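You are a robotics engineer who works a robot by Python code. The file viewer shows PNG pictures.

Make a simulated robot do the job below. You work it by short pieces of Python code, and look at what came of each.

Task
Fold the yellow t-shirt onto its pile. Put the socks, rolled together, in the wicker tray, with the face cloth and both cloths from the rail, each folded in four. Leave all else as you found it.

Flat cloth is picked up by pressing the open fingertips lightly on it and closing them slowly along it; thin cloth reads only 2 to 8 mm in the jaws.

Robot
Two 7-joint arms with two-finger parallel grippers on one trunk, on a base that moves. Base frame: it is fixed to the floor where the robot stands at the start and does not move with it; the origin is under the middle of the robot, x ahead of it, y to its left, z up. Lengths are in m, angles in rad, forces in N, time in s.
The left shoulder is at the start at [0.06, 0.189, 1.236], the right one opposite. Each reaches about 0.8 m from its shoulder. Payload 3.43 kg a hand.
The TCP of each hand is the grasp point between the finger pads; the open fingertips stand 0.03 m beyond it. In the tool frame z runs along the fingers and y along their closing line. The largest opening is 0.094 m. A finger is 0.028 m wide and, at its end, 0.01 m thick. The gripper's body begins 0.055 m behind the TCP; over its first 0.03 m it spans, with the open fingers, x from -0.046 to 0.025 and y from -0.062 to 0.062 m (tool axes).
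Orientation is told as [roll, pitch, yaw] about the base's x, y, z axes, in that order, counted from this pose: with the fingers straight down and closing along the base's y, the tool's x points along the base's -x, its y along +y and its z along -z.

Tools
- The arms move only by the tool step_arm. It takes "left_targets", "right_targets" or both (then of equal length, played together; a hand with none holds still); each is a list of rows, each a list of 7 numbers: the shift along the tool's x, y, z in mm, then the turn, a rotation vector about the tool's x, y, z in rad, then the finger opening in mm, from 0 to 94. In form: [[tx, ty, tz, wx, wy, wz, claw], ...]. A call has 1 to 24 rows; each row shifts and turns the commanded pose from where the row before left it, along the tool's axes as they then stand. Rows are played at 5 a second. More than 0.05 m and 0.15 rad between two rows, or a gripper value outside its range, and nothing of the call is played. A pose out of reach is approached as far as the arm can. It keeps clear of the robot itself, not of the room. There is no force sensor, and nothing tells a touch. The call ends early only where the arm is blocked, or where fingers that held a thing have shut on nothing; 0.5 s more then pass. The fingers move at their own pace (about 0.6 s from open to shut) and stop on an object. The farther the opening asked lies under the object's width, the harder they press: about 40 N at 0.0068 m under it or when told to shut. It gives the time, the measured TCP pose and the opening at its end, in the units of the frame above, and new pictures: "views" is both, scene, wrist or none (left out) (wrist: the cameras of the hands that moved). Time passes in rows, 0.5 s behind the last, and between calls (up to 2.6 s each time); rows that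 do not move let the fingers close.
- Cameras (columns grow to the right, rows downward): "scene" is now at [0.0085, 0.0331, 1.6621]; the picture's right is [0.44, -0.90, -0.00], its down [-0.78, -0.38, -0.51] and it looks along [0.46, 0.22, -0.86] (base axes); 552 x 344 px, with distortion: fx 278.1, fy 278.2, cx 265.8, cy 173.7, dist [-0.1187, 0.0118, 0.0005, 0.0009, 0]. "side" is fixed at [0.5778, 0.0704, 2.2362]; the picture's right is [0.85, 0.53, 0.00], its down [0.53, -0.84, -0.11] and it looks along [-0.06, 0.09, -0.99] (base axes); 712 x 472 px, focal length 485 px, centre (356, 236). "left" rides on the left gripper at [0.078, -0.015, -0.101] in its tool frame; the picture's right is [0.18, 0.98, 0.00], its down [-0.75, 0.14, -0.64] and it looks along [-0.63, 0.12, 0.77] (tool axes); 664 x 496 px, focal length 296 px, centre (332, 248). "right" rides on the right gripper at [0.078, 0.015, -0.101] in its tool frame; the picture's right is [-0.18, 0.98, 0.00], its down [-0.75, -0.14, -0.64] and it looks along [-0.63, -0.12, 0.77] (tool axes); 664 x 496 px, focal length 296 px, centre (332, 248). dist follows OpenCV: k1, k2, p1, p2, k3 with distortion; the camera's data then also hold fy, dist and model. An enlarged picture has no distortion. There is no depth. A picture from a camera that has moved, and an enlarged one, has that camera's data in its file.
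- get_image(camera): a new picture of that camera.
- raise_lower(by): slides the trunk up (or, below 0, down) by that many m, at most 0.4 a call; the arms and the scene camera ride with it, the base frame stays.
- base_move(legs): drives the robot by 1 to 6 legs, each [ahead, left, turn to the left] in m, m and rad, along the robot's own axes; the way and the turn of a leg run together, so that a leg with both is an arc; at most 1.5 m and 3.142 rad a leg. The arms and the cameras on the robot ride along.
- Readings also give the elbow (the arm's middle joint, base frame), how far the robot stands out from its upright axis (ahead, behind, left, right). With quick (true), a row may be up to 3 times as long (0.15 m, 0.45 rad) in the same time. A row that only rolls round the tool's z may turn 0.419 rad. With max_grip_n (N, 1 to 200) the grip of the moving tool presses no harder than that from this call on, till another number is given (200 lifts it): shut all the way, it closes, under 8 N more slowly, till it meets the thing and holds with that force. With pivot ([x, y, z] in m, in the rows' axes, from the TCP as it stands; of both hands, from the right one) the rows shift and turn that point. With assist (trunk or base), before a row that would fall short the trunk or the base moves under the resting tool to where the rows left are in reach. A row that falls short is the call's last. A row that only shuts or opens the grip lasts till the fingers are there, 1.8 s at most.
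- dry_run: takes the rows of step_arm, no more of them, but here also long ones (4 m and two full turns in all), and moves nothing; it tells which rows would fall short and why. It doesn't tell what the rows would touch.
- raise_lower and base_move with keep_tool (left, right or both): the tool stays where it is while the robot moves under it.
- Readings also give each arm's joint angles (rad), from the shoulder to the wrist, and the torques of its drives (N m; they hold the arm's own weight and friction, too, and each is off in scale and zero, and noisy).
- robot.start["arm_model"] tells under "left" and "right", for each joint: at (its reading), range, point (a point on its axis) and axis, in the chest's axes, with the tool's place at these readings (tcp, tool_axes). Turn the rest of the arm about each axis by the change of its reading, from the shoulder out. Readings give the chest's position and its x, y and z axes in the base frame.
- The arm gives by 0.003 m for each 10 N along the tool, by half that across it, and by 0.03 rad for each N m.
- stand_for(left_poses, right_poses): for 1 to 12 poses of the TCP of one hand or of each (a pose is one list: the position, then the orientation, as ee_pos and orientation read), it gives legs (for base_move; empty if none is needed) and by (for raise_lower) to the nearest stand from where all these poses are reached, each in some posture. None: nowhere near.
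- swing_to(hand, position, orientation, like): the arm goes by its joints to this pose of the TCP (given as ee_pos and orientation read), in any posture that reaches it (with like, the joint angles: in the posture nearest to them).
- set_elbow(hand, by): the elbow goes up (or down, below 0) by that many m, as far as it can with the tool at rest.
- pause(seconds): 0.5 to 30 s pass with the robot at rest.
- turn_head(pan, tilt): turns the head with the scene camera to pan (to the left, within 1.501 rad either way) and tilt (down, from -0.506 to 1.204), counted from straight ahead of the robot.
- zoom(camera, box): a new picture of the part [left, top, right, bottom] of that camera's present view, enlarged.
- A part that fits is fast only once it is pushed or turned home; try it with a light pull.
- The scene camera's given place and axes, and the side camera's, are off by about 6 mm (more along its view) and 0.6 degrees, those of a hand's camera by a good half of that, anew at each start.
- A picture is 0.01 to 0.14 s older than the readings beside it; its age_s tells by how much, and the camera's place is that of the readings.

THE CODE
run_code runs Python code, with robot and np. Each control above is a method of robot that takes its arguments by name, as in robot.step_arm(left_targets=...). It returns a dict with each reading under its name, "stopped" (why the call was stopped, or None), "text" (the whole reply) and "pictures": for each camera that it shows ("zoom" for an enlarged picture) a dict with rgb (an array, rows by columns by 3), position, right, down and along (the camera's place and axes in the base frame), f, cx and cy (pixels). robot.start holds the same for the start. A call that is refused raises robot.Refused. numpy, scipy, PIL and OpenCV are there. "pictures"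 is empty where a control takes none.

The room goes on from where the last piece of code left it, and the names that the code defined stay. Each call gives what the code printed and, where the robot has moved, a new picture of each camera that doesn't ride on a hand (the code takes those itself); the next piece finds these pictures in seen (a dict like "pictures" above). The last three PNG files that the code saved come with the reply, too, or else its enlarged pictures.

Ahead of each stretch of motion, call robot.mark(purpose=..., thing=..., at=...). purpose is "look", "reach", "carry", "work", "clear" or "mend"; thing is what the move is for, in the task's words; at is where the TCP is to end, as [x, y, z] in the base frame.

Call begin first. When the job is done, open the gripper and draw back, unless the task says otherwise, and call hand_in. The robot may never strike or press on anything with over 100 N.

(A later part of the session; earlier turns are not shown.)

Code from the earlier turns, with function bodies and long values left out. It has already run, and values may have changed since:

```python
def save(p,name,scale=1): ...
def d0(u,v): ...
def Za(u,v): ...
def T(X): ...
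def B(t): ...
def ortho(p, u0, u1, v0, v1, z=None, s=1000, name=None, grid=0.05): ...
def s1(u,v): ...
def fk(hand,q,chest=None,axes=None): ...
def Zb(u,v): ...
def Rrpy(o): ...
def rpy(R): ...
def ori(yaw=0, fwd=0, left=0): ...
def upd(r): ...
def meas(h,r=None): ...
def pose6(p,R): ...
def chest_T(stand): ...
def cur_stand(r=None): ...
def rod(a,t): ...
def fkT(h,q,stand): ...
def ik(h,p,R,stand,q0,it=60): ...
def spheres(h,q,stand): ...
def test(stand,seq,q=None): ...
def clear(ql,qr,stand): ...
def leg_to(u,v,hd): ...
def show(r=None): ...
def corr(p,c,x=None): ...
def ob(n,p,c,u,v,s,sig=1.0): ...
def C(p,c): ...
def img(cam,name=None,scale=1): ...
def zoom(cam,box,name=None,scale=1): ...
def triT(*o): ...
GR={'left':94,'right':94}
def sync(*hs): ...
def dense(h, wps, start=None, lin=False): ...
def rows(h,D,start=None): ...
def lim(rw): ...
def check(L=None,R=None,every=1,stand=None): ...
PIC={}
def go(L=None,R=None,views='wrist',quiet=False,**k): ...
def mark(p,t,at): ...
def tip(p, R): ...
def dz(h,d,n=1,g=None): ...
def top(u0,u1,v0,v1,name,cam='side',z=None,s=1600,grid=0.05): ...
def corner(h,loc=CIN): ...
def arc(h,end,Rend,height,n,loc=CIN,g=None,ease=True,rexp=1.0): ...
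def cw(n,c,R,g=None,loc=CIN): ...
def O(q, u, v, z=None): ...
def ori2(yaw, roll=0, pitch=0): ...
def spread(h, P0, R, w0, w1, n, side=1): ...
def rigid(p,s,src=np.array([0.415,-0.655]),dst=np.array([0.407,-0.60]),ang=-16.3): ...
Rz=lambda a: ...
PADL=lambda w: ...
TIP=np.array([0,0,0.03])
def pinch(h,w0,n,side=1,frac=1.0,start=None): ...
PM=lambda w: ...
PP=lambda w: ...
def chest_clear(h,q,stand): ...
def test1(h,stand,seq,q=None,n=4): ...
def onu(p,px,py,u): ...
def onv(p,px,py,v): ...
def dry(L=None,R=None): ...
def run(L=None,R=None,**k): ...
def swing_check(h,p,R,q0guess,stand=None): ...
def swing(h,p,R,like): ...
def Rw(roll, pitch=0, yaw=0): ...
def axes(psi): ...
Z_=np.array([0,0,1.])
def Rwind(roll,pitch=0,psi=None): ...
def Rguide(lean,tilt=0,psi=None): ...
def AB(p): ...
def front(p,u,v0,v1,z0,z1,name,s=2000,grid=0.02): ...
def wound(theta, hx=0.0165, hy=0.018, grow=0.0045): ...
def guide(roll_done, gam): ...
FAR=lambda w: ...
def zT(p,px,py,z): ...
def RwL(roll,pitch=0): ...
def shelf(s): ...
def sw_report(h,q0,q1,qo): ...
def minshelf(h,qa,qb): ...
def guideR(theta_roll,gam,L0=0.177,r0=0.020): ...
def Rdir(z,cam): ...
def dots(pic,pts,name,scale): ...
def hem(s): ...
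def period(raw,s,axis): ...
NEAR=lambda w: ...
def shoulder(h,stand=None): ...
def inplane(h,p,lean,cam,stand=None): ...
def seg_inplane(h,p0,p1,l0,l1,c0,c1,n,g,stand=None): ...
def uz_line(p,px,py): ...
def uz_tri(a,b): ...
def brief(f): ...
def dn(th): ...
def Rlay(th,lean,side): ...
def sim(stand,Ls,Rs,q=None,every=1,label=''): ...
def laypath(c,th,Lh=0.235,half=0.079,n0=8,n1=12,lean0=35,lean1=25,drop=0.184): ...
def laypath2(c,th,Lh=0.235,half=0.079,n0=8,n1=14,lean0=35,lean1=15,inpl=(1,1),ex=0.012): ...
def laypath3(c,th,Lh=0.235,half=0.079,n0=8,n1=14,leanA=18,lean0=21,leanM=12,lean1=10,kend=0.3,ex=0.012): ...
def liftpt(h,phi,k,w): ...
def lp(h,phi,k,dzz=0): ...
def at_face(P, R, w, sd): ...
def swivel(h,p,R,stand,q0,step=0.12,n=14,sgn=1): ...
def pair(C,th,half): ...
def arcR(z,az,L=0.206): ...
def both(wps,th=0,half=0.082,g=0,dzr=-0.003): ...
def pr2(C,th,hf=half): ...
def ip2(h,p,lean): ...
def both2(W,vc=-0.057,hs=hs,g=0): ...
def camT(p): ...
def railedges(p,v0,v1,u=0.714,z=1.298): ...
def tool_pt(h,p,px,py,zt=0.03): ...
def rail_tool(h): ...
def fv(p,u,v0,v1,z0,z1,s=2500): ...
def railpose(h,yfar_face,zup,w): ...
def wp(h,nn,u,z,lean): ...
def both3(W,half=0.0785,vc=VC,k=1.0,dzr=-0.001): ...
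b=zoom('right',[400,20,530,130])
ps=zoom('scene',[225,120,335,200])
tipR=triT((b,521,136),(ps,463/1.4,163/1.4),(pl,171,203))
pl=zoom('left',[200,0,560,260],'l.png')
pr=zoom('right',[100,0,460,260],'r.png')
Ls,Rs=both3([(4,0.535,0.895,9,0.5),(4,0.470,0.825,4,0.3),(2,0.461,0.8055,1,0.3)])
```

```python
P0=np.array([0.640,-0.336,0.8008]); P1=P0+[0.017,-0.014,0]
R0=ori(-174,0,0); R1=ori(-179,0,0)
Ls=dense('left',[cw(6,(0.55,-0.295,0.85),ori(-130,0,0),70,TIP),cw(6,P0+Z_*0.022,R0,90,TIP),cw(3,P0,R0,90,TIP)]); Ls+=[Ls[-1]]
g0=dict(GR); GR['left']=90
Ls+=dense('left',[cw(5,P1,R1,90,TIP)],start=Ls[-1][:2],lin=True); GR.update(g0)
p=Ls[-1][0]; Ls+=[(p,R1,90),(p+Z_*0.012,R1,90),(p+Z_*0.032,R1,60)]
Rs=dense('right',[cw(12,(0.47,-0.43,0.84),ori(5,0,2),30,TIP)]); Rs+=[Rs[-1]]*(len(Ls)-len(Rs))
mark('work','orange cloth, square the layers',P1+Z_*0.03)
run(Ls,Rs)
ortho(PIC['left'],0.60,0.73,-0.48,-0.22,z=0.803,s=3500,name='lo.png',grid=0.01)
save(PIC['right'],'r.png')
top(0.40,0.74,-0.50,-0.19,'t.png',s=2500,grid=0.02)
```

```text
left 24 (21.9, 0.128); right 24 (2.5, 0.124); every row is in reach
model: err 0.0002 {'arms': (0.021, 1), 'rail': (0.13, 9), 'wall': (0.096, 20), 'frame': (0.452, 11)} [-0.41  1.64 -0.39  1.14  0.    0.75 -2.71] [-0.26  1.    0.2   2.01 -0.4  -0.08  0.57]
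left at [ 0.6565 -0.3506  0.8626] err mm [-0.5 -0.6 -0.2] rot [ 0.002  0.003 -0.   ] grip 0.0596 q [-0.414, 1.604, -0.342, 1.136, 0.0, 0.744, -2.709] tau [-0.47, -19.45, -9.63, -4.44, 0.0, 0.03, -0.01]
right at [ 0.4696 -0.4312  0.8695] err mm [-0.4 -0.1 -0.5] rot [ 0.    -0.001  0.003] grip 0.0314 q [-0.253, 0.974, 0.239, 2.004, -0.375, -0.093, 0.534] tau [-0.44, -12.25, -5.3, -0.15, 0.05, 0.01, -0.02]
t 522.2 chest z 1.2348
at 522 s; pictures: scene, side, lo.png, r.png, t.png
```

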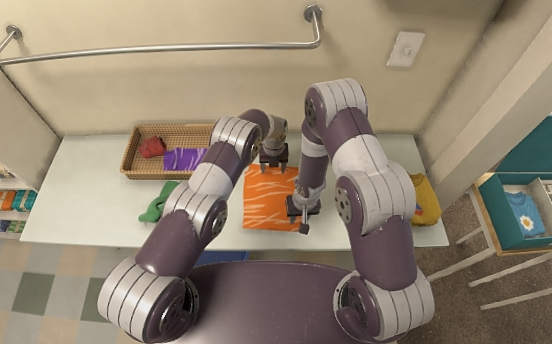

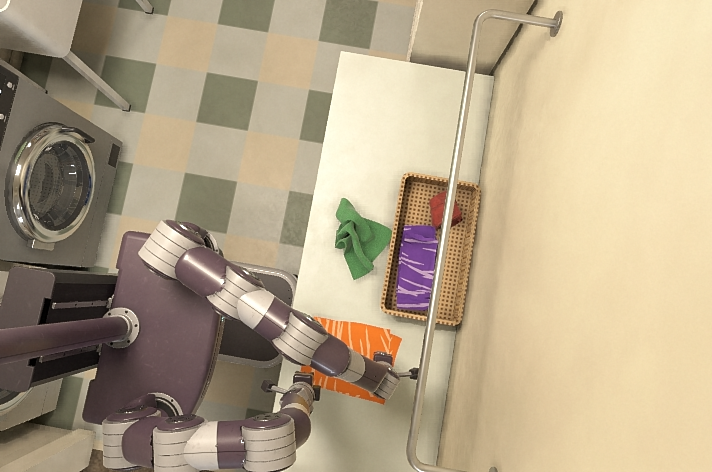

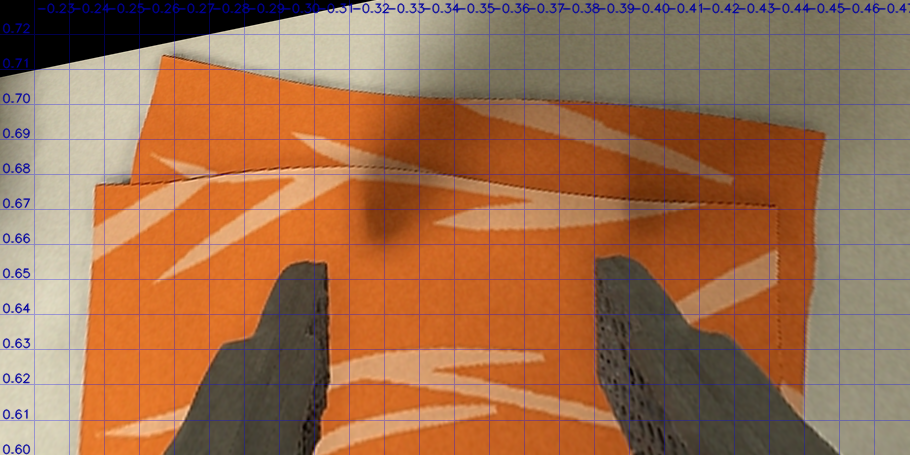

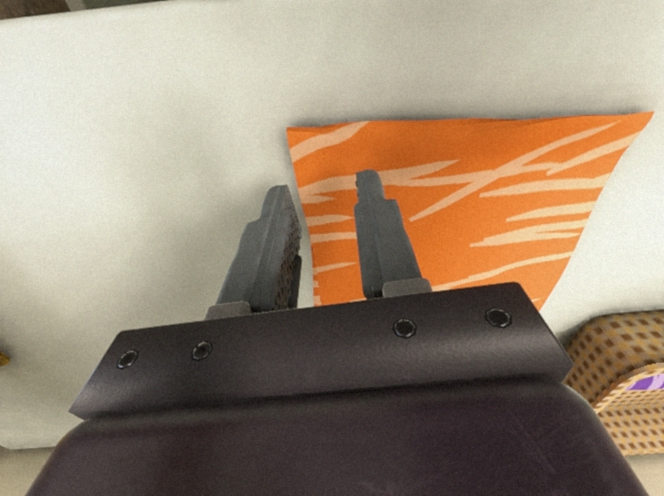

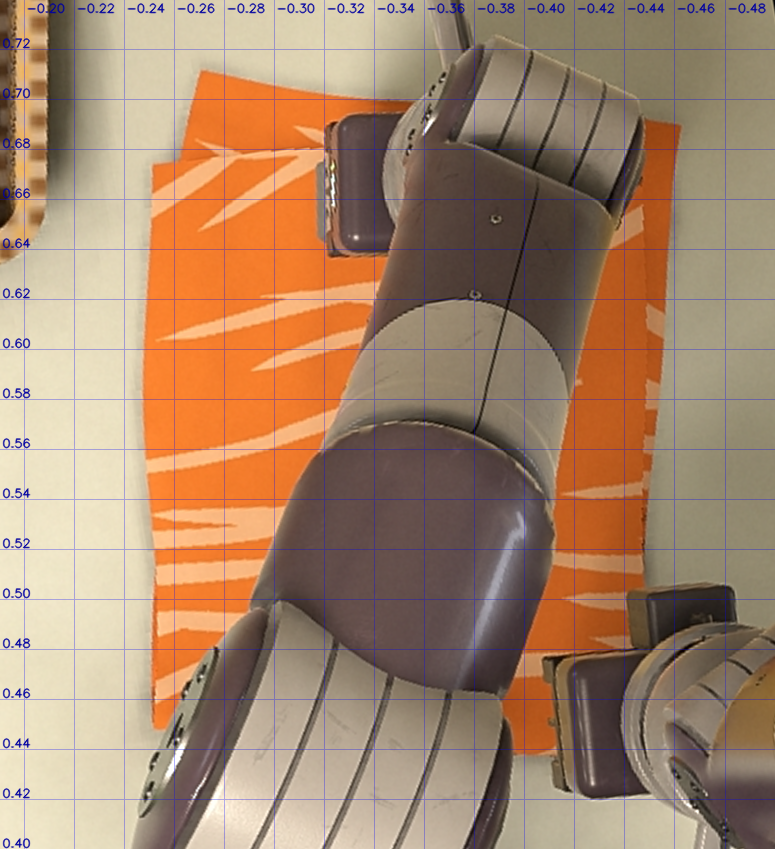

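```python
RL=ori(-182,0,-1); RR=ori(89,0,0)
Ls=dense('left',[cw(6,(0.665,-0.2675,0.826),RL,24,TIP)]); 
Rs=dense('right',[cw(6,(0.55,-0.44,0.845),ori(46,0,1),26,TIP),cw(7,(0.651,-0.435,0.826),RR,24,TIP)])
Ls+=[Ls[-1]]*(len(Rs)-len(Ls))
mark('mend','orange cloth, short top layer',(Ls[-1][0]+Rs[-1][0])/2)
run(Ls,Rs)
pl=zoom('left',[190,40,470,270]); pr=zoom('right',[150,60,470,290],'r.png')
ortho(pl,0.61,0.74,-0.34,-0.21,z=0.803,s=5000,name='lo.png',grid=0.01)
ortho(pr,0.59,0.72,-0.50,-0.37,z=0.803,s=5000,name='ro.png',grid=0.01)
```

```text
left 13 (13.9, 0.009); right 13 (15.7, 0.119); right hand would fall short: row 3, 6, 7, 8, 9, 10, 11, 12, 13 (row 3: the arm can't take that pose from this posture; short by 0.011 m and 0.105 rad; another posture of the arm reaches the last pose; with assist the robot looks for a place from which the rows are in reach)
model: err 0.0416 {'arms': (0.052, 0), 'rail': (0.114, 5), 'wall': (0.088, 5), 'frame': (0.388, 12)} [-0.25  1.55 -0.32  1.27  0.03  0.63 -2.95] [-0.12  1.35 -0.11  1.49 -2.83 -0.38  1.42]
NOT PLAYED
at 522 s; pictures: scene, side, r.png, lo.png, ro.png
```

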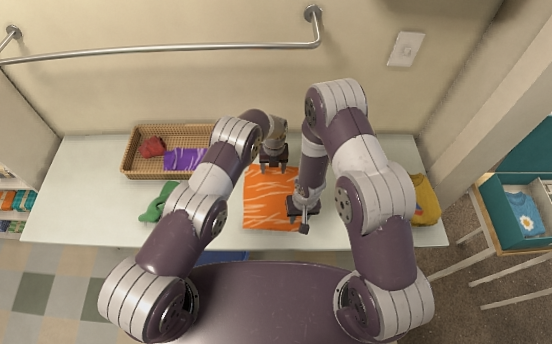

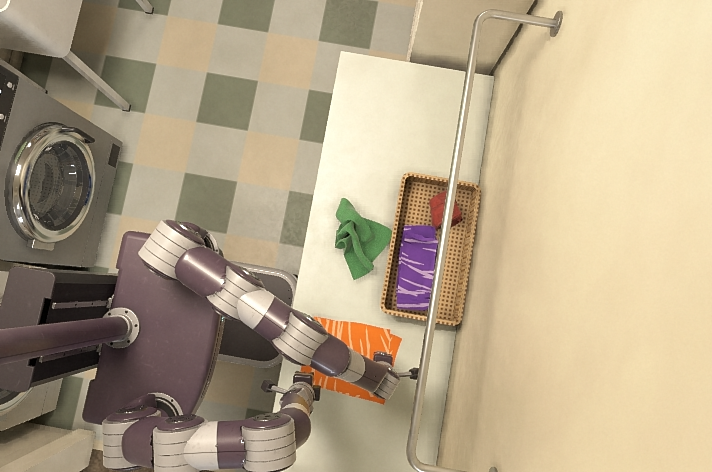

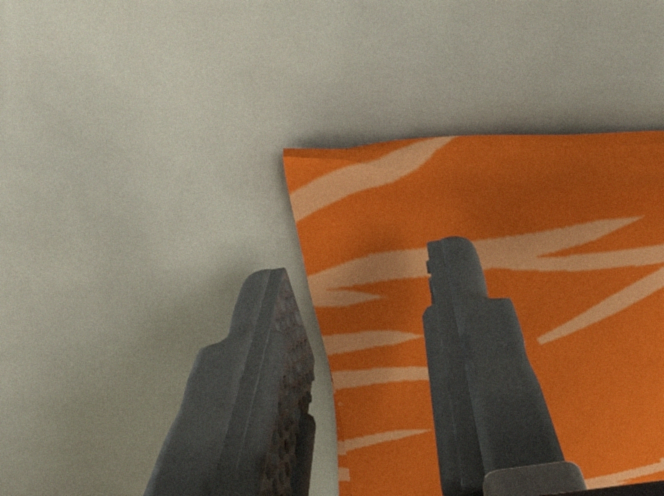

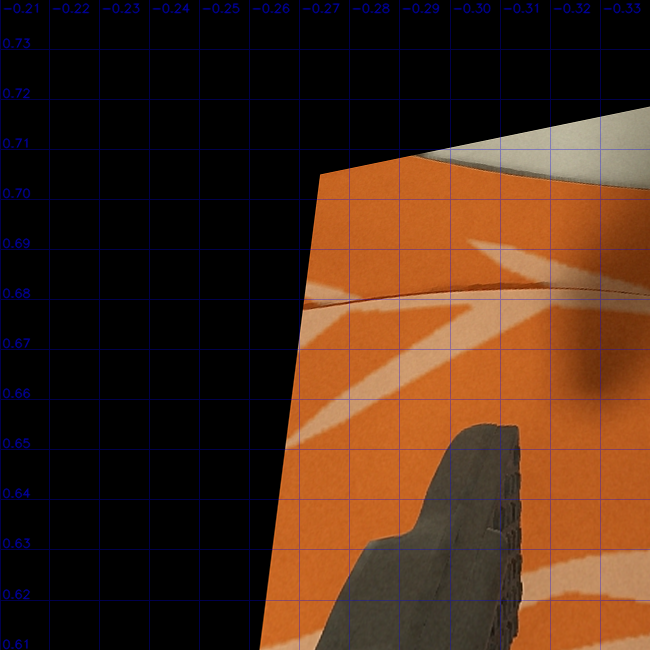

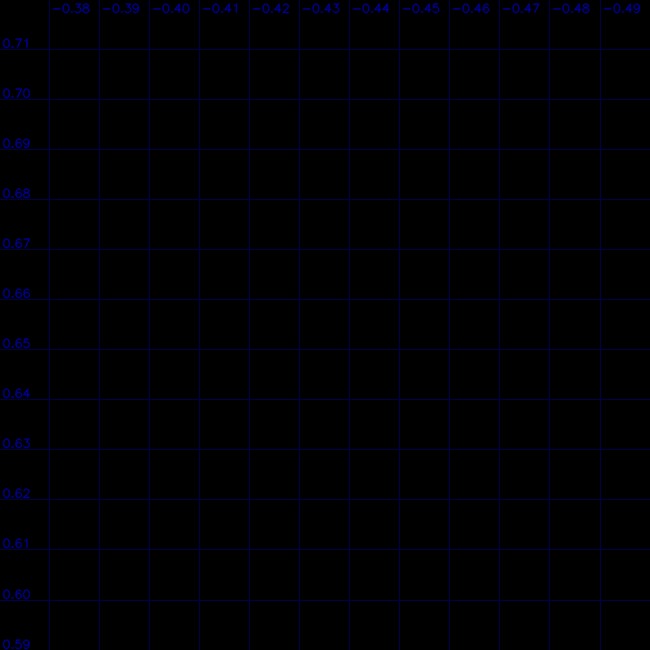

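```python
RL=ori(-179,0,-1); RR=ori(89,0,0)
Ls=dense('left',[cw(6,(0.665,-0.2675,0.826),RL,24,TIP)]); 
Rs=dense('right',[cw(1,(0.474,-0.431,0.842),ori(9,0,0),28,TIP),cw(5,(0.55,-0.44,0.845),ori(46,0,0),26,TIP),cw(7,(0.651,-0.435,0.826),RR,24,TIP)])
Ls+=[Ls[-1]]*(len(Rs)-len(Ls))
mark('mend','orange cloth, short top layer',(Ls[-1][0]+Rs[-1][0])/2)
run(Ls,Rs)
pl=zoom('left',[190,40,470,270]); pr=zoom('right',[150,60,470,290],'r.png')
ortho(pl,0.61,0.74,-0.34,-0.21,z=0.803,s=5000,name='lo.png',grid=0.01)
ortho(pr,0.59,0.72,-0.50,-0.37,z=0.803,s=5000,name='ro.png',grid=0.01)
```

```text
left 13 (13.9, 0.003); right 13 (18.4, 0.129); every row is in reach
model: err 0.0002 {'arms': (0.043, 0), 'rail': (0.111, 12), 'wall': (0.088, 5), 'frame': (0.402, 12)} [-0.25  1.55 -0.32  1.27  0.03  0.63 -2.9 ] [-0.17  1.5  -0.33  1.43 -0.    0.54 -1.39]
left at [ 0.6645 -0.2677  0.8563] err mm [-0.5 -0.7  0.3] rot [ 0.001 -0.    -0.   ] grip 0.0236 q [-0.253, 1.529, -0.295, 1.279, 0.024, 0.62, -2.887] tau [0.04, -17.99, -9.29, -4.0, 0.01, 0.05, -0.01]
right at [ 0.6503 -0.4353  0.8555] err mm [-0.7 -0.3 -0.5] rot [0.002 0.002 0.   ] grip 0.0254 q [-0.166, 1.445, -0.236, 1.405, 0.003, 0.525, -1.393] tau [-0.25, -15.96, -8.49, -3.26, 0.01, 0.07, 0.01]
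t 525.5 chest z 1.2348
at 525 s; pictures: scene, side, r.png, lo.png, ro.png
```

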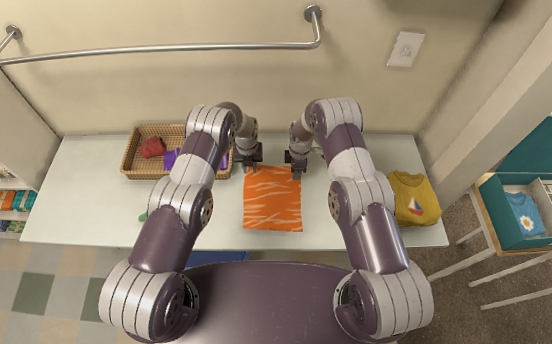

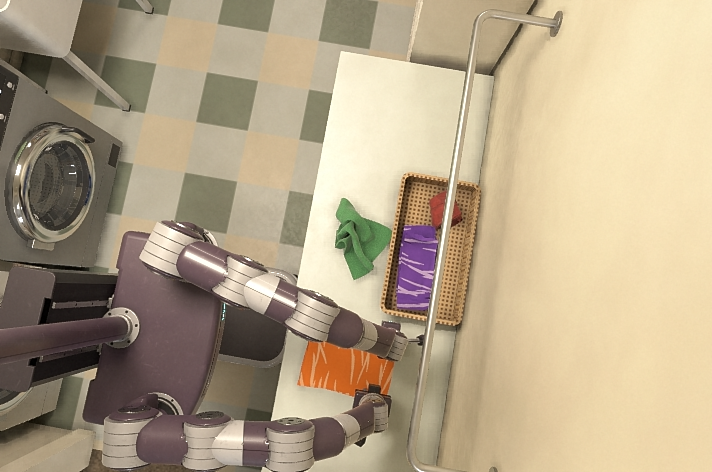

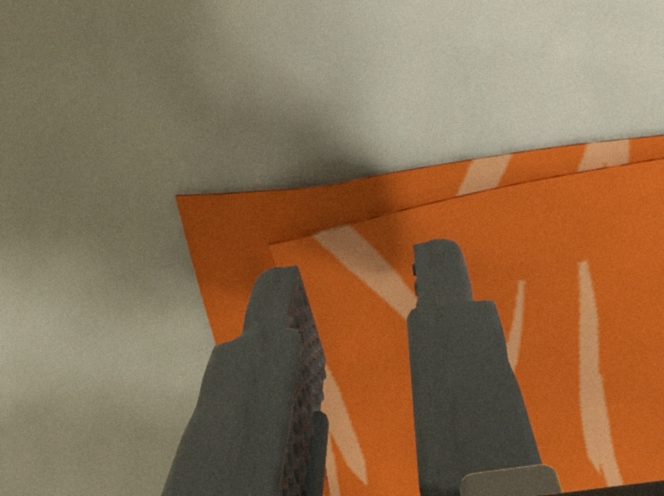

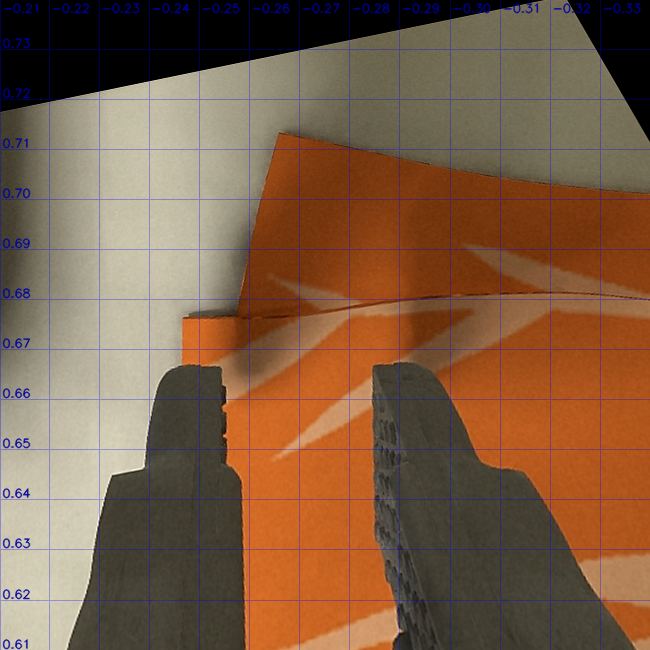

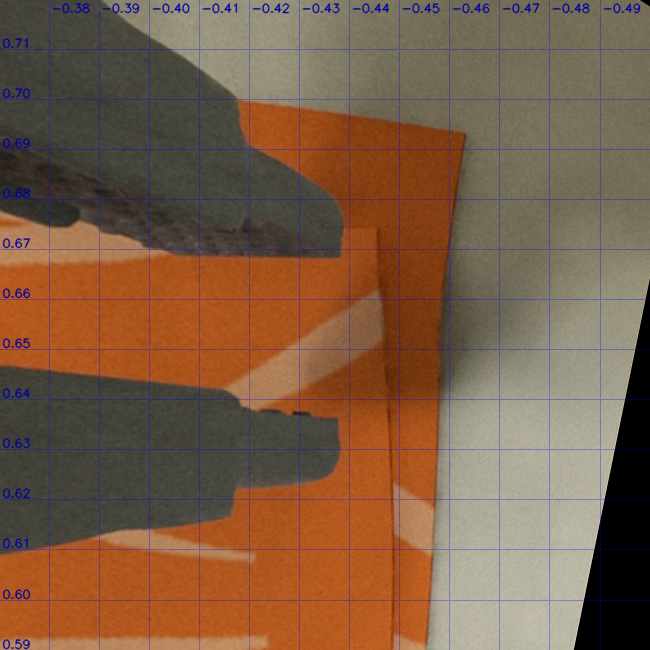

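```python
RL=ori(-179,0,0); RR=ori(90,0,0)
PL=np.array([0.6605,-0.268,0.8006]); PR=np.array([0.6527,-0.430,0.8010])
Ls=dense('left',[cw(2,PL+Z_*0.008,RL,24,TIP),cw(2,PL,RL,24,TIP)]); Rs=dense('right',[cw(2,PR+Z_*0.008,RR,24,TIP),cw(2,PR,RR,24,TIP)])
Ls+=[Ls[-1]]; Rs+=[Rs[-1]]
Ls+=pinch('left',24,5,1,start=Ls[-1][:2]); Rs+=pinch('right',24,5,1,start=Rs[-1][:2])
print(Ls[-1][0],Rs[-1][0])
HL=Ls[-1][0]+RL@TIP; HR=Rs[-1][0]+RR@TIP
for S in (Ls,Rs):
    p,R,_=S[-1]; S+=[(p+Z_*0.004,R,0),(p+Z_*0.01-[0.001,0,0],R,0),(p+Z_*0.025-[0.004,0,0],R,0)]
mark('mend','orange cloth, short top layer',(Ls[-1][0]+Rs[-1][0])/2)
run(Ls,Rs,max_grip_n=12)
pl=zoom('left',[200,50,460,245],'l.png'); pr=zoom('right',[200,70,460,265],'r.png')
```

```text
[ 0.6607 -0.2785  0.8306] [ 0.6422 -0.43    0.831 ]
left 14 (15.3, 0.009); right 14 (15.3, 0.009); every row is in reach
model: err 0.0001 {'arms': (0.035, 9), 'rail': (0.113, 13), 'wall': (0.091, 0), 'frame': (0.406, 0)} [-0.28  1.53 -0.29  1.29  0.    0.61 -2.84] [-0.18  1.42 -0.22  1.46 -0.    0.49 -1.39]
left at [ 0.656  -0.2794  0.8554] err mm [-0.7 -0.9 -0.2] rot [-0.     0.002 -0.   ] grip 0.0 q [-0.284, 1.508, -0.272, 1.297, 0.0, 0.606, -2.836] tau [0.14, -17.83, -8.96, -3.62, 0.0, 0.08, 0.0]
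right at [ 0.6378 -0.4303  0.8554] err mm [-0.4 -0.3 -0.6] rot [ 0.002 -0.    -0.005] grip 0.0025 q [-0.182, 1.405, -0.202, 1.463, 0.002, 0.475, -1.391] tau [-0.32, -15.67, -8.35, -3.01, -0.01, 0.11, -0.01]
t 534.0 chest z 1.2348
at 534 s; pictures: scene, side, l.png, r.png
```

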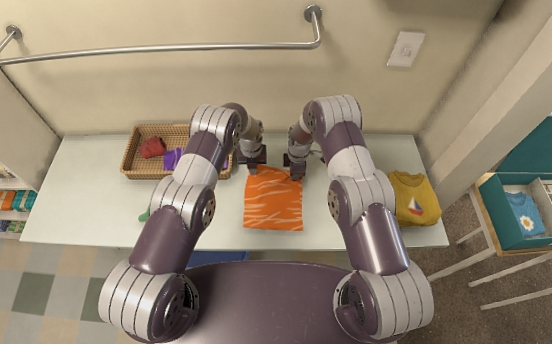

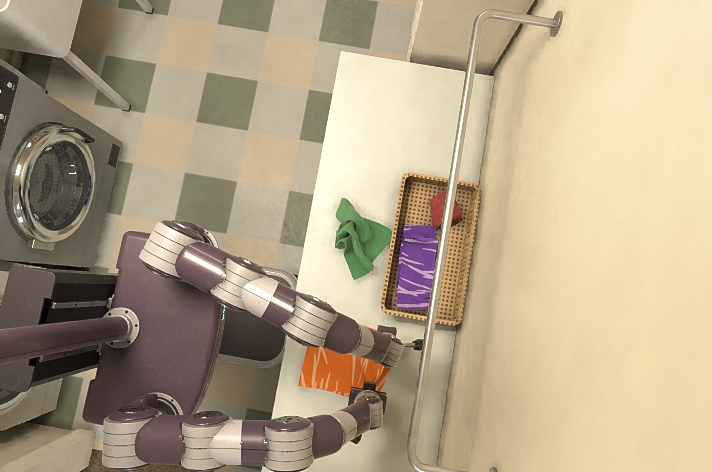

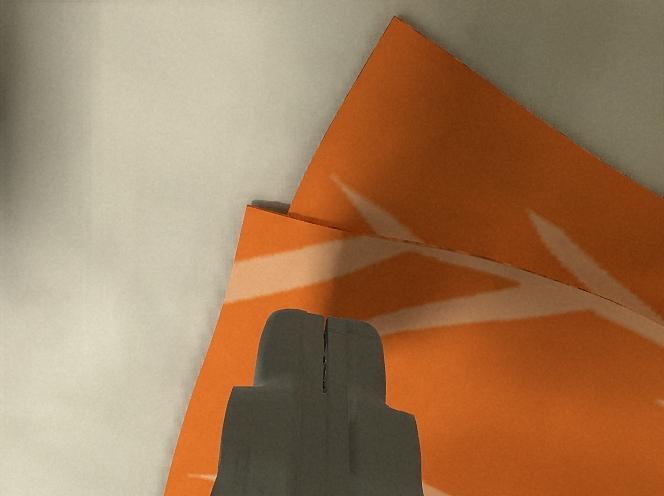

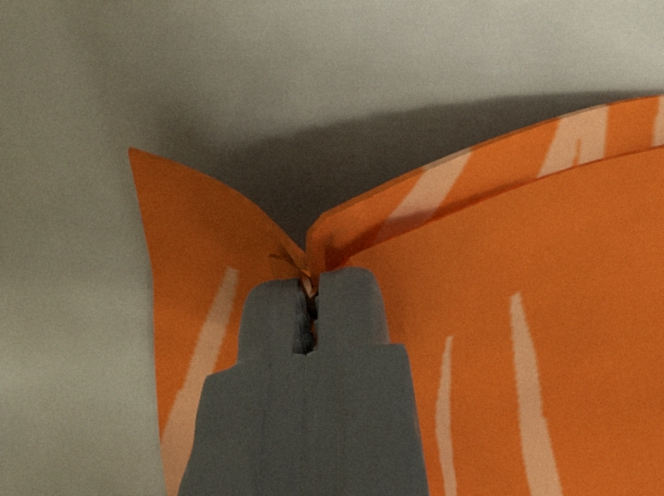

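```python
Pn=HR+[-0.001,0,0.0005]
Rs=dense('right',[cw(2,HR+[0.004,0,0.016],RR,0,TIP),cw(3,Pn,RR,0,TIP)])
Rs+=[at_face(Pn,RR,w,1) for w in (7,13,19,25,29,29)]
p=Rs[-1][0]; Rs+=[(p+Z_*0.012,RR,29),(p+Z_*0.03,ori(85,0,0),26)]
g0=dict(GR); GR['right']=26
Rs+=dense('right',[cw(11,(0.690,-0.445,0.828),ori(-7,4,2),22,TIP)],start=Rs[-1][:2]); GR.update(g0)
Ls=dense('left',[cw(8,(0.704,-0.283,0.826),ori(-184,6,-2),22,TIP)]); Ls+=[Ls[-1]]*(len(Rs)-len(Ls))
q=sim(cur_stand(),Ls,Rs,every=6)
mark('mend','orange cloth, lower hem corners',(Ls[-1][0]+Rs[-1][0])/2)
run(Ls,Rs,max_grip_n=40)
pl=zoom('left',[190,40,470,270]); pr=zoom('right',[170,40,490,280],'r.png')
ortho(pl,0.63,0.76,-0.34,-0.21,z=0.802,s=5000,name='lo.png',grid=0.01)
ortho(pr,0.60,0.73,-0.50,-0.37,z=0.802,s=5000,name='ro.png',grid=0.01)
```

```text
0 L [-0.28  1.53 -0.28  1.27  0.    0.61 -2.85] R [-0.18  1.44 -0.21  1.41 -0.    0.51 -1.39] [0.0001, 0.0] {'arms': 0.036, 'rail': 0.113, 'wall': 0.092, 'frame': 0.407} ch 0.126 0.147 shelf 0.726 hem -0.006
 6 L [-0.26  1.59 -0.3   1.15  0.01  0.6  -2.94] R [-0.18  1.51 -0.21  1.33 -0.    0.51 -1.39] [0.0001, 0.0] {'arms': 0.039, 'rail': 0.116, 'wall': 0.067, 'frame': 0.407} ch 0.12 0.137 shelf 0.721 hem -0.023
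 12 L [-0.26  1.6  -0.3   1.13  0.01  0.61 -2.96] R [-0.18  1.45 -0.23  1.36 -0.    0.56 -1.31] [0.0001, 0.0] {'arms': 0.037, 'rail': 0.108, 'wall': 0.063, 'frame': 0.409} ch 0.119 0.147 shelf 0.721 hem -0.026
 18 L [-0.26  1.6  -0.3   1.13  0.01  0.61 -2.96] R [-0.14  1.48 -0.24  1.3   0.05  0.56 -0.51] [0.0001, 0.0] {'arms': 0.021, 'rail': 0.106, 'wall': 0.063, 'frame': 0.415} ch 0.119 0.147 shelf 0.721 hem -0.026
 23 L [-0.26  1.6  -0.3   1.13  0.01  0.61 -2.96] R [-0.13  1.51 -0.25  1.26  0.05  0.55  0.2 ] [0.0001, 0.0] {'arms': 0.027, 'rail': 0.106, 'wall': 0.063, 'frame': 0.41} ch 0.119 0.146 shelf 0.721 hem -0.026
left 24 (5.5, 0.018); right 24 (18.0, 0.146); every row is in reach
model: err 0.0002 {'arms': (0.019, 19), 'rail': (0.106, 17), 'wall': (0.063, 7), 'frame': (0.407, 0)} [-0.26  1.6  -0.3   1.13  0.01  0.61 -2.96] [-0.13  1.51 -0.25  1.26  0.05  0.55  0.2 ]
left at [ 0.7002 -0.2829  0.8562] err mm [-0.6 -0.9  0.4] rot [-0.     0.002 -0.001] grip 0.022 q [-0.265, 1.581, -0.288, 1.138, 0.012, 0.602, -2.953] tau [0.26, -18.71, -9.58, -4.13, -0.04, -0.18, -0.01]
right at [ 0.6877 -0.446   0.8573] err mm [-0.2  0.1 -0.6] rot [-0.001  0.002 -0.004] grip 0.0218 q [-0.126, 1.464, -0.182, 1.243, 0.047, 0.545, 0.208] tau [-0.42, -16.55, -9.03, -3.36, -0.02, -0.04, 0.0]
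t 539.2 chest z 1.2351
at 539 s; pictures: scene, side, r.png, lo.png, ro.png
```

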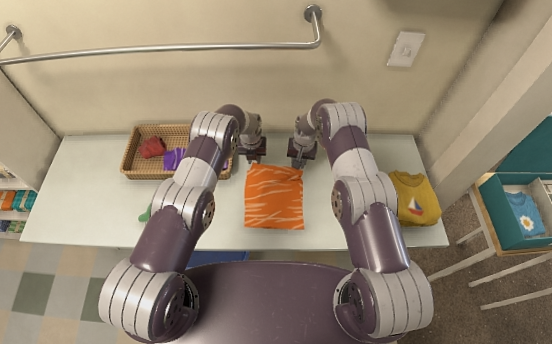

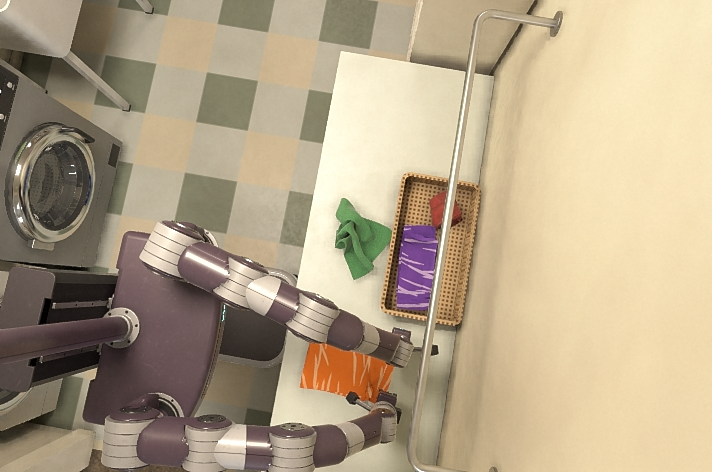

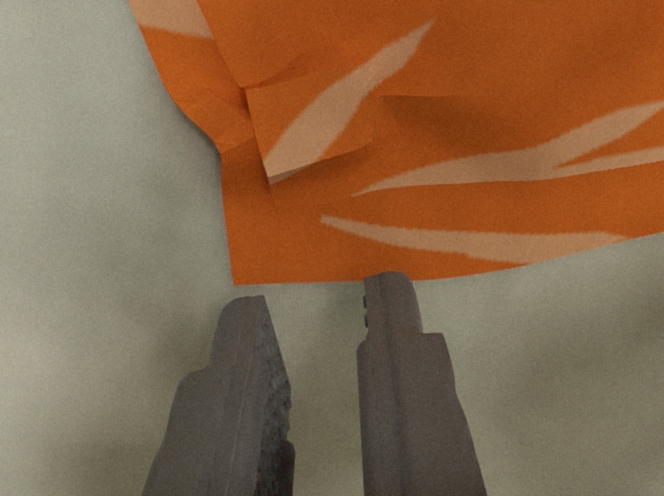

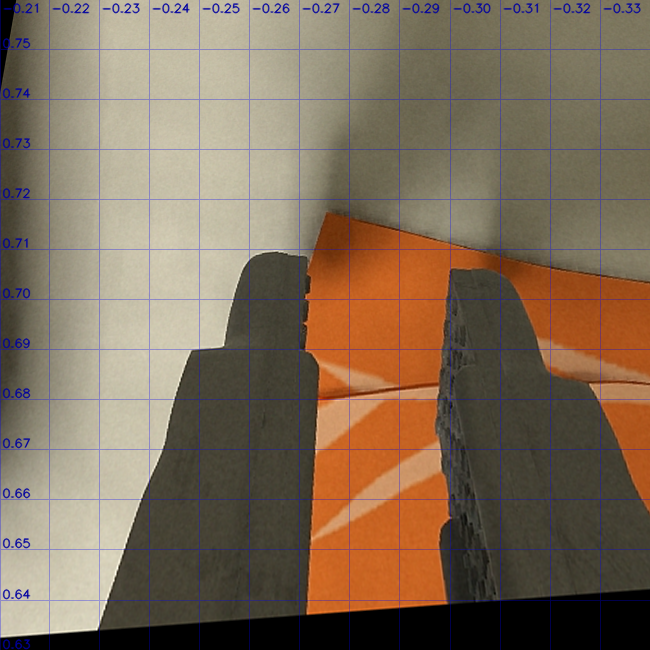

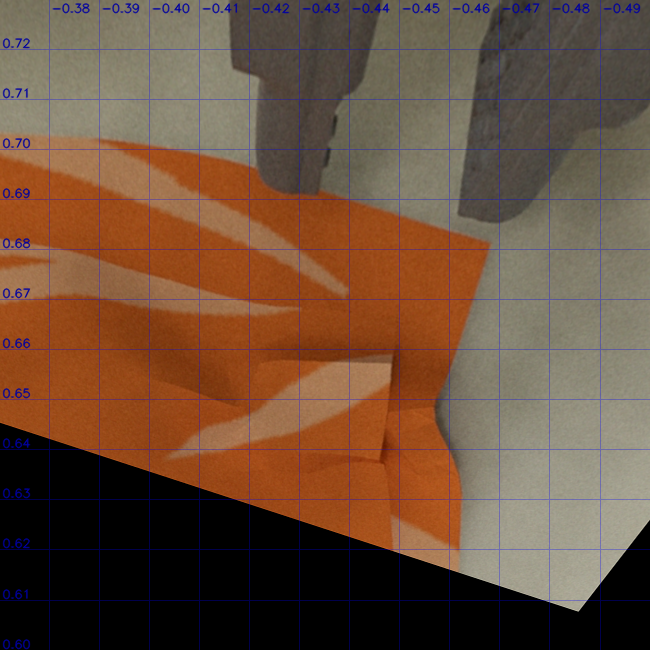

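```python
RL=ori(-184,5,-4); RR=ori(-12,3,4)
IL=np.array([0.7073,-0.3005,0.7994]); IR=np.array([0.6845,-0.4375,0.8003])   # inner faces
print(RL[:,1],RR[:,1])
def pinch2(h,I,R,sd,w0):
    S=[at_face(I+Z_*0.016,R,w0,sd),at_face(I+Z_*0.007,R,w0,sd),at_face(I+Z_*0.002,R,w0,sd),at_face(I,R,w0,sd),at_face(I,R,w0,sd)]
    for w in np.linspace(w0,0,6)[1:]:
        p,_,_=at_face(I,R,max(w,3),sd); S.append((p,R,w))
    p=S[-1][0]; S+=[(p,R,0),(p+Z_*0.004,R,0),(p+Z_*0.01-[0.001,0,0],R,0),(p+Z_*0.025-[0.004,0,0],R,0)]
    return S
Ls=pinch2('left',IL,RL,1,21); Rs=pinch2('right',IR,RR,1,21)
q=sim(cur_stand(),Ls,Rs,every=4)
mark('mend','orange cloth, lower hem corners',(Ls[-1][0]+Rs[-1][0])/2)
run(Ls,Rs,max_grip_n=12)
pl=zoom('left',[200,50,460,245],'l.png'); pr=zoom('right',[200,70,460,265],'r.png')
zoom('scene',[225,125,335,240],'z.png',1.3)
```

```text
[-0.0725 -0.9953  0.0634] [0.2058 0.9754 0.0791]
 0 L [-0.26  1.73 -0.42  1.06  0.05  0.67 -2.97] R [-0.11  1.49 -0.17  1.23  0.12  0.54  0.21] [0.0053, 0.0] {'arms': 0.027, 'rail': 0.111, 'wall': 0.057, 'frame': 0.403} ch 0.105 0.146 shelf 0.721 hem -0.032
 4 L [-0.26  1.79 -0.42  1.    0.05  0.68 -2.97] R [-0.11  1.54 -0.17  1.18  0.12  0.54  0.21] [0.0052, 0.0] {'arms': 0.027, 'rail': 0.12, 'wall': 0.057, 'frame': 0.403} ch 0.097 0.139 shelf 0.721 hem -0.018
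 8 L [-0.27  1.79 -0.42  0.98  0.06  0.69 -2.97] R [-0.12  1.55 -0.18  1.17  0.12  0.55  0.23] [0.0025, 0.0] {'arms': 0.012, 'rail': 0.12, 'wall': 0.057, 'frame': 0.408} ch 0.095 0.137 shelf 0.724 hem -0.018
 12 L [-0.28  1.75 -0.42  1.04  0.06  0.68 -2.97] R [-0.12  1.52 -0.18  1.2   0.12  0.55  0.23] [0.0024, 0.0001] {'arms': 0.011, 'rail': 0.114, 'wall': 0.058, 'frame': 0.409} ch 0.1 0.141 shelf 0.725 hem -0.027
 13 L [-0.28  1.69 -0.42  1.12  0.06  0.65 -2.97] R [-0.12  1.46 -0.17  1.26  0.12  0.54  0.23] [0.0025, 0.0] {'arms': 0.011, 'rail': 0.107, 'wall': 0.061, 'frame': 0.409} ch 0.109 0.148 shelf 0.726 hem -0.03
left 14 (15.3, 0.039); right 14 (15.3, 0.097); every row is in reach
model: err 0.0053 {'arms': (0.011, 9), 'rail': (0.107, 13), 'wall': (0.057, 0), 'frame': (0.403, 0)} [-0.28  1.69 -0.42  1.12  0.06  0.65 -2.97] [-0.12  1.46 -0.17  1.26  0.12  0.54  0.23]
left at [ 0.6993 -0.2982  0.8546] err mm [-1.5 -1.3  0.5] rot [-0.004  0.001  0.002] grip 0.0 q [-0.278, 1.599, -0.278, 1.082, 0.079, 0.634, -2.99] tau [0.51, -18.92, -9.92, -4.17, -0.01, -0.12, 0.08]
right at [ 0.6781 -0.4406  0.8549] err mm [-0.5  0.4 -0.2] rot [-0.002  0.    -0.002] grip 0.0 q [-0.124, 1.443, -0.157, 1.267, 0.119, 0.529, 0.232] tau [-0.52, -16.22, -8.86, -3.36, -0.05, -0.01, 0.06]
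t 542.7 chest z 1.235
at 543 s; pictures: scene, side, l.png, r.png, z.png
```

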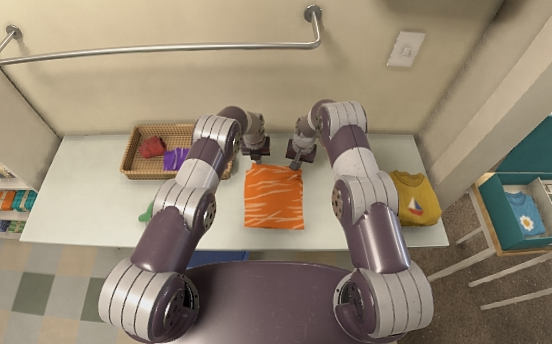

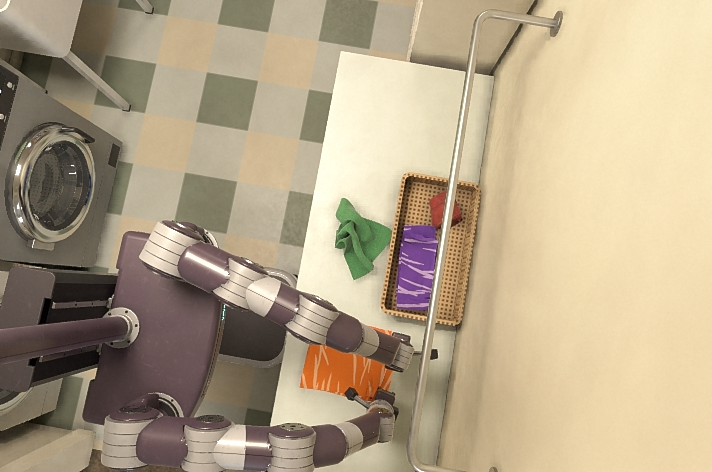

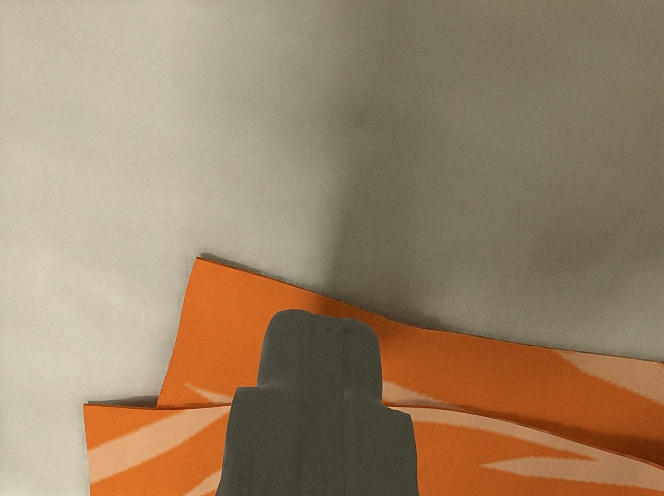

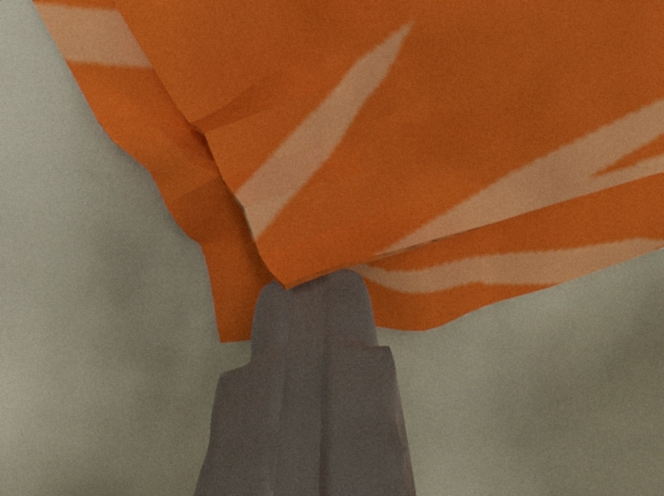

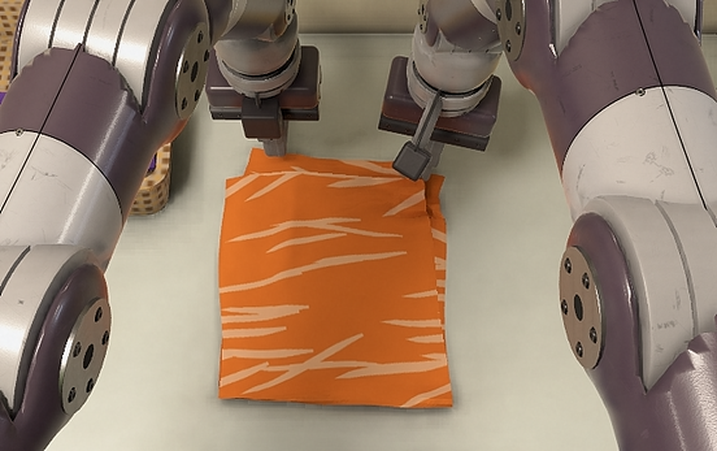

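```python
RL=ori(-104,1,0); RR=ori(-13,1,0)
Ls=dense('left',[cw(11,(0.695,-0.279,0.824),RL,24,TIP)])
Rs=dense('right',[cw(2,(0.690,-0.445,0.832),ori(-12,2,2),14,TIP),cw(3,(0.686,-0.446,0.826),RR,28,TIP)]); Rs+=[Rs[-1]]*(len(Ls)-len(Rs))
q=sim(cur_stand(),Ls,Rs,every=3)
mark('mend','orange cloth, lower hem corners',(Ls[-1][0]+Rs[-1][0])/2)
run(Ls,Rs,max_grip_n=25)
pl=zoom('left',[190,60,470,270]); pr=zoom('right',[170,40,490,280],'r.png')
ortho(pl,0.63,0.76,-0.34,-0.21,z=0.802,s=5000,name='lo.png',grid=0.01)
ortho(pr,0.60,0.73,-0.50,-0.37,z=0.802,s=5000,name='ro.png',grid=0.01)
```

```text
0 L [-0.27  1.61 -0.28  1.06  0.06  0.65 -2.85] R [-0.12  1.47 -0.18  1.21  0.08  0.59  0.26] [0.0, 0.0] {'arms': 0.015, 'rail': 0.105, 'wall': 0.063, 'frame': 0.409} ch 0.113 0.147 shelf 0.725 hem -0.03
 3 L [-0.27  1.61 -0.28  1.06  0.02  0.67 -2.44] R [-0.13  1.5  -0.19  1.16  0.01  0.65  0.34] [0.0002, 0.0001] {'arms': 0.016, 'rail': 0.106, 'wall': 0.077, 'frame': 0.412} ch 0.113 0.143 shelf 0.725 hem -0.03
 6 L [-0.27  1.62 -0.28  1.04 -0.    0.71 -2.04] R [-0.14  1.51 -0.19  1.15 -0.    0.65  0.36] [0.0002, 0.0001] {'arms': 0.025, 'rail': 0.108, 'wall': 0.1, 'frame': 0.414} ch 0.112 0.141 shelf 0.724 hem -0.033
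 9 L [-0.27  1.64 -0.29  1.01 -0.01  0.76 -1.67] R [-0.14  1.51 -0.19  1.15 -0.    0.65  0.36] [0.0001, 0.0001] {'arms': 0.042, 'rail': 0.108, 'wall': 0.106, 'frame': 0.414} ch 0.111 0.141 shelf 0.722 hem -0.036
 10 L [-0.26  1.64 -0.29  1.   -0.01  0.77 -1.54] R [-0.14  1.51 -0.19  1.15 -0.    0.65  0.36] [0.0001, 0.0001] {'arms': 0.048, 'rail': 0.108, 'wall': 0.103, 'frame': 0.414} ch 0.111 0.141 shelf 0.721 hem -0.038
left 11 (1.7, 0.127); right 11 (9.2, 0.02); every row is in reach
model: err 0.0002 {'arms': (0.015, 0), 'rail': (0.104, 1), 'wall': (0.063, 0), 'frame': (0.409, 0)} [-0.26  1.64 -0.29  1.   -0.01  0.77 -1.54] [-0.14  1.51 -0.19  1.15 -0.    0.65  0.36]
left at [ 0.6942 -0.28    0.8538] err mm [-0.3 -1.  -0.2] rot [0.    0.003 0.006] grip 0.024 q [-0.267, 1.604, -0.237, 0.991, -0.005, 0.766, -1.536] tau [0.34, -19.16, -10.29, -4.37, 0.01, 0.04, -0.05]
right at [ 0.6847 -0.4462  0.8553] err mm [-0.7 -0.2 -0.7] rot [ 0.004 -0.005  0.001] grip 0.028 q [-0.136, 1.485, -0.178, 1.185, 0.0, 0.623, 0.358] tau [-0.42, -16.92, -8.94, -3.46, -0.01, 0.02, 0.02]
t 545.7 chest z 1.235
at 546 s; pictures: scene, side, r.png, lo.png, ro.png
```

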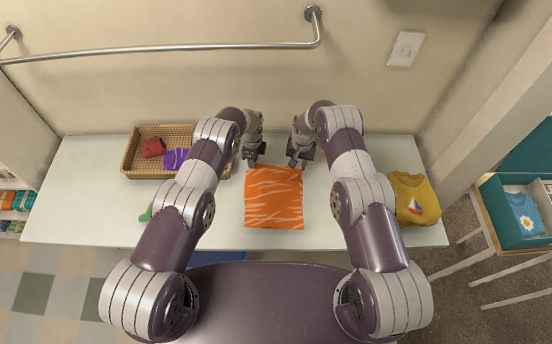

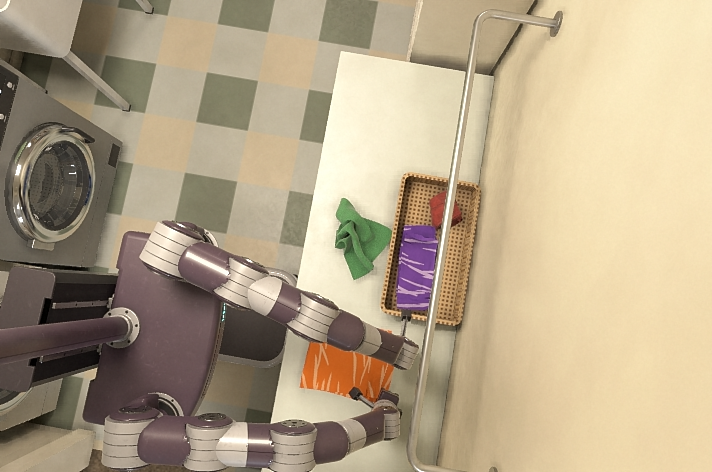

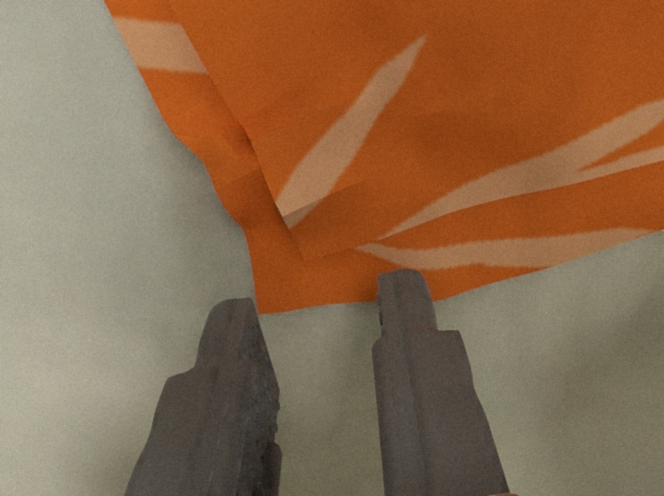

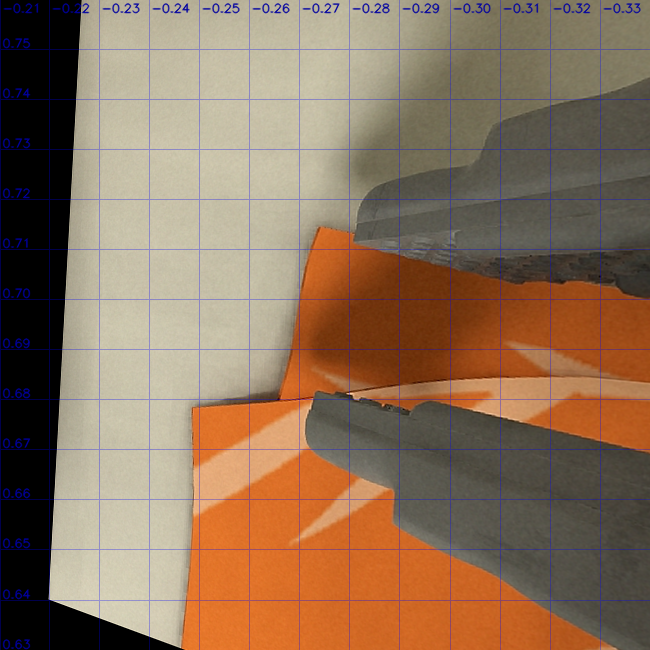

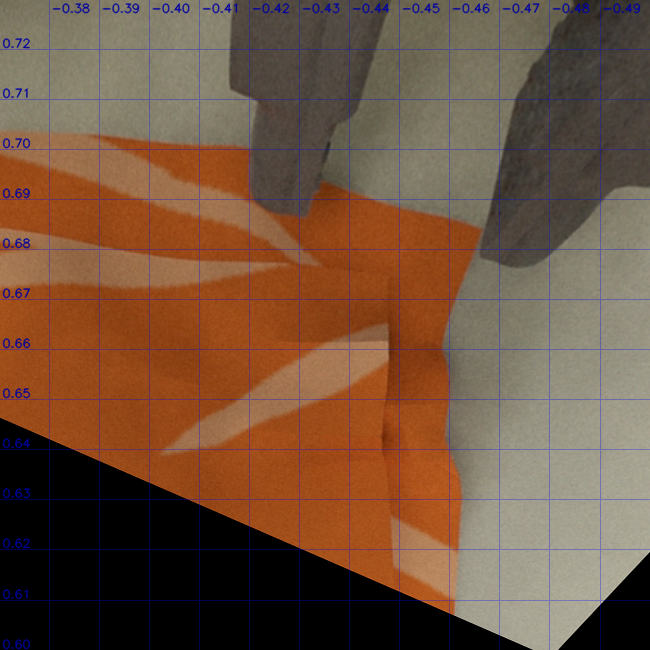

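```python
show()
q=top(0.38,0.90,-0.62,0.25,'a.png',s=1100)
pl=img('left','l.png',1.4); pr=img('right','r.png',1.4)
```

```text
t 545.7 stopped None stand [ 0.1142 -0.3254 -0.0046  1.235 ]
left [ 0.6942 -0.28    0.8538] z [ 0.015  0.001 -1.   ] y [ 0.972 -0.237  0.014] grip 0.024 q [-0.267, 1.604, -0.237, 0.991, -0.005, 0.766, -1.536] tau [0.34, -19.16, -10.29, -4.37, 0.01, 0.04, -0.05]
right [ 0.6847 -0.4462  0.8553] z [ 0.022  0.004 -1.   ] y [0.223 0.975 0.009] grip 0.028 q [-0.136, 1.485, -0.178, 1.185, 0.0, 0.623, 0.358] tau [-0.42, -16.92, -8.94, -3.46, -0.01, 0.02, 0.02]
at 546 s; pictures: a.png, l.png, r.png
```

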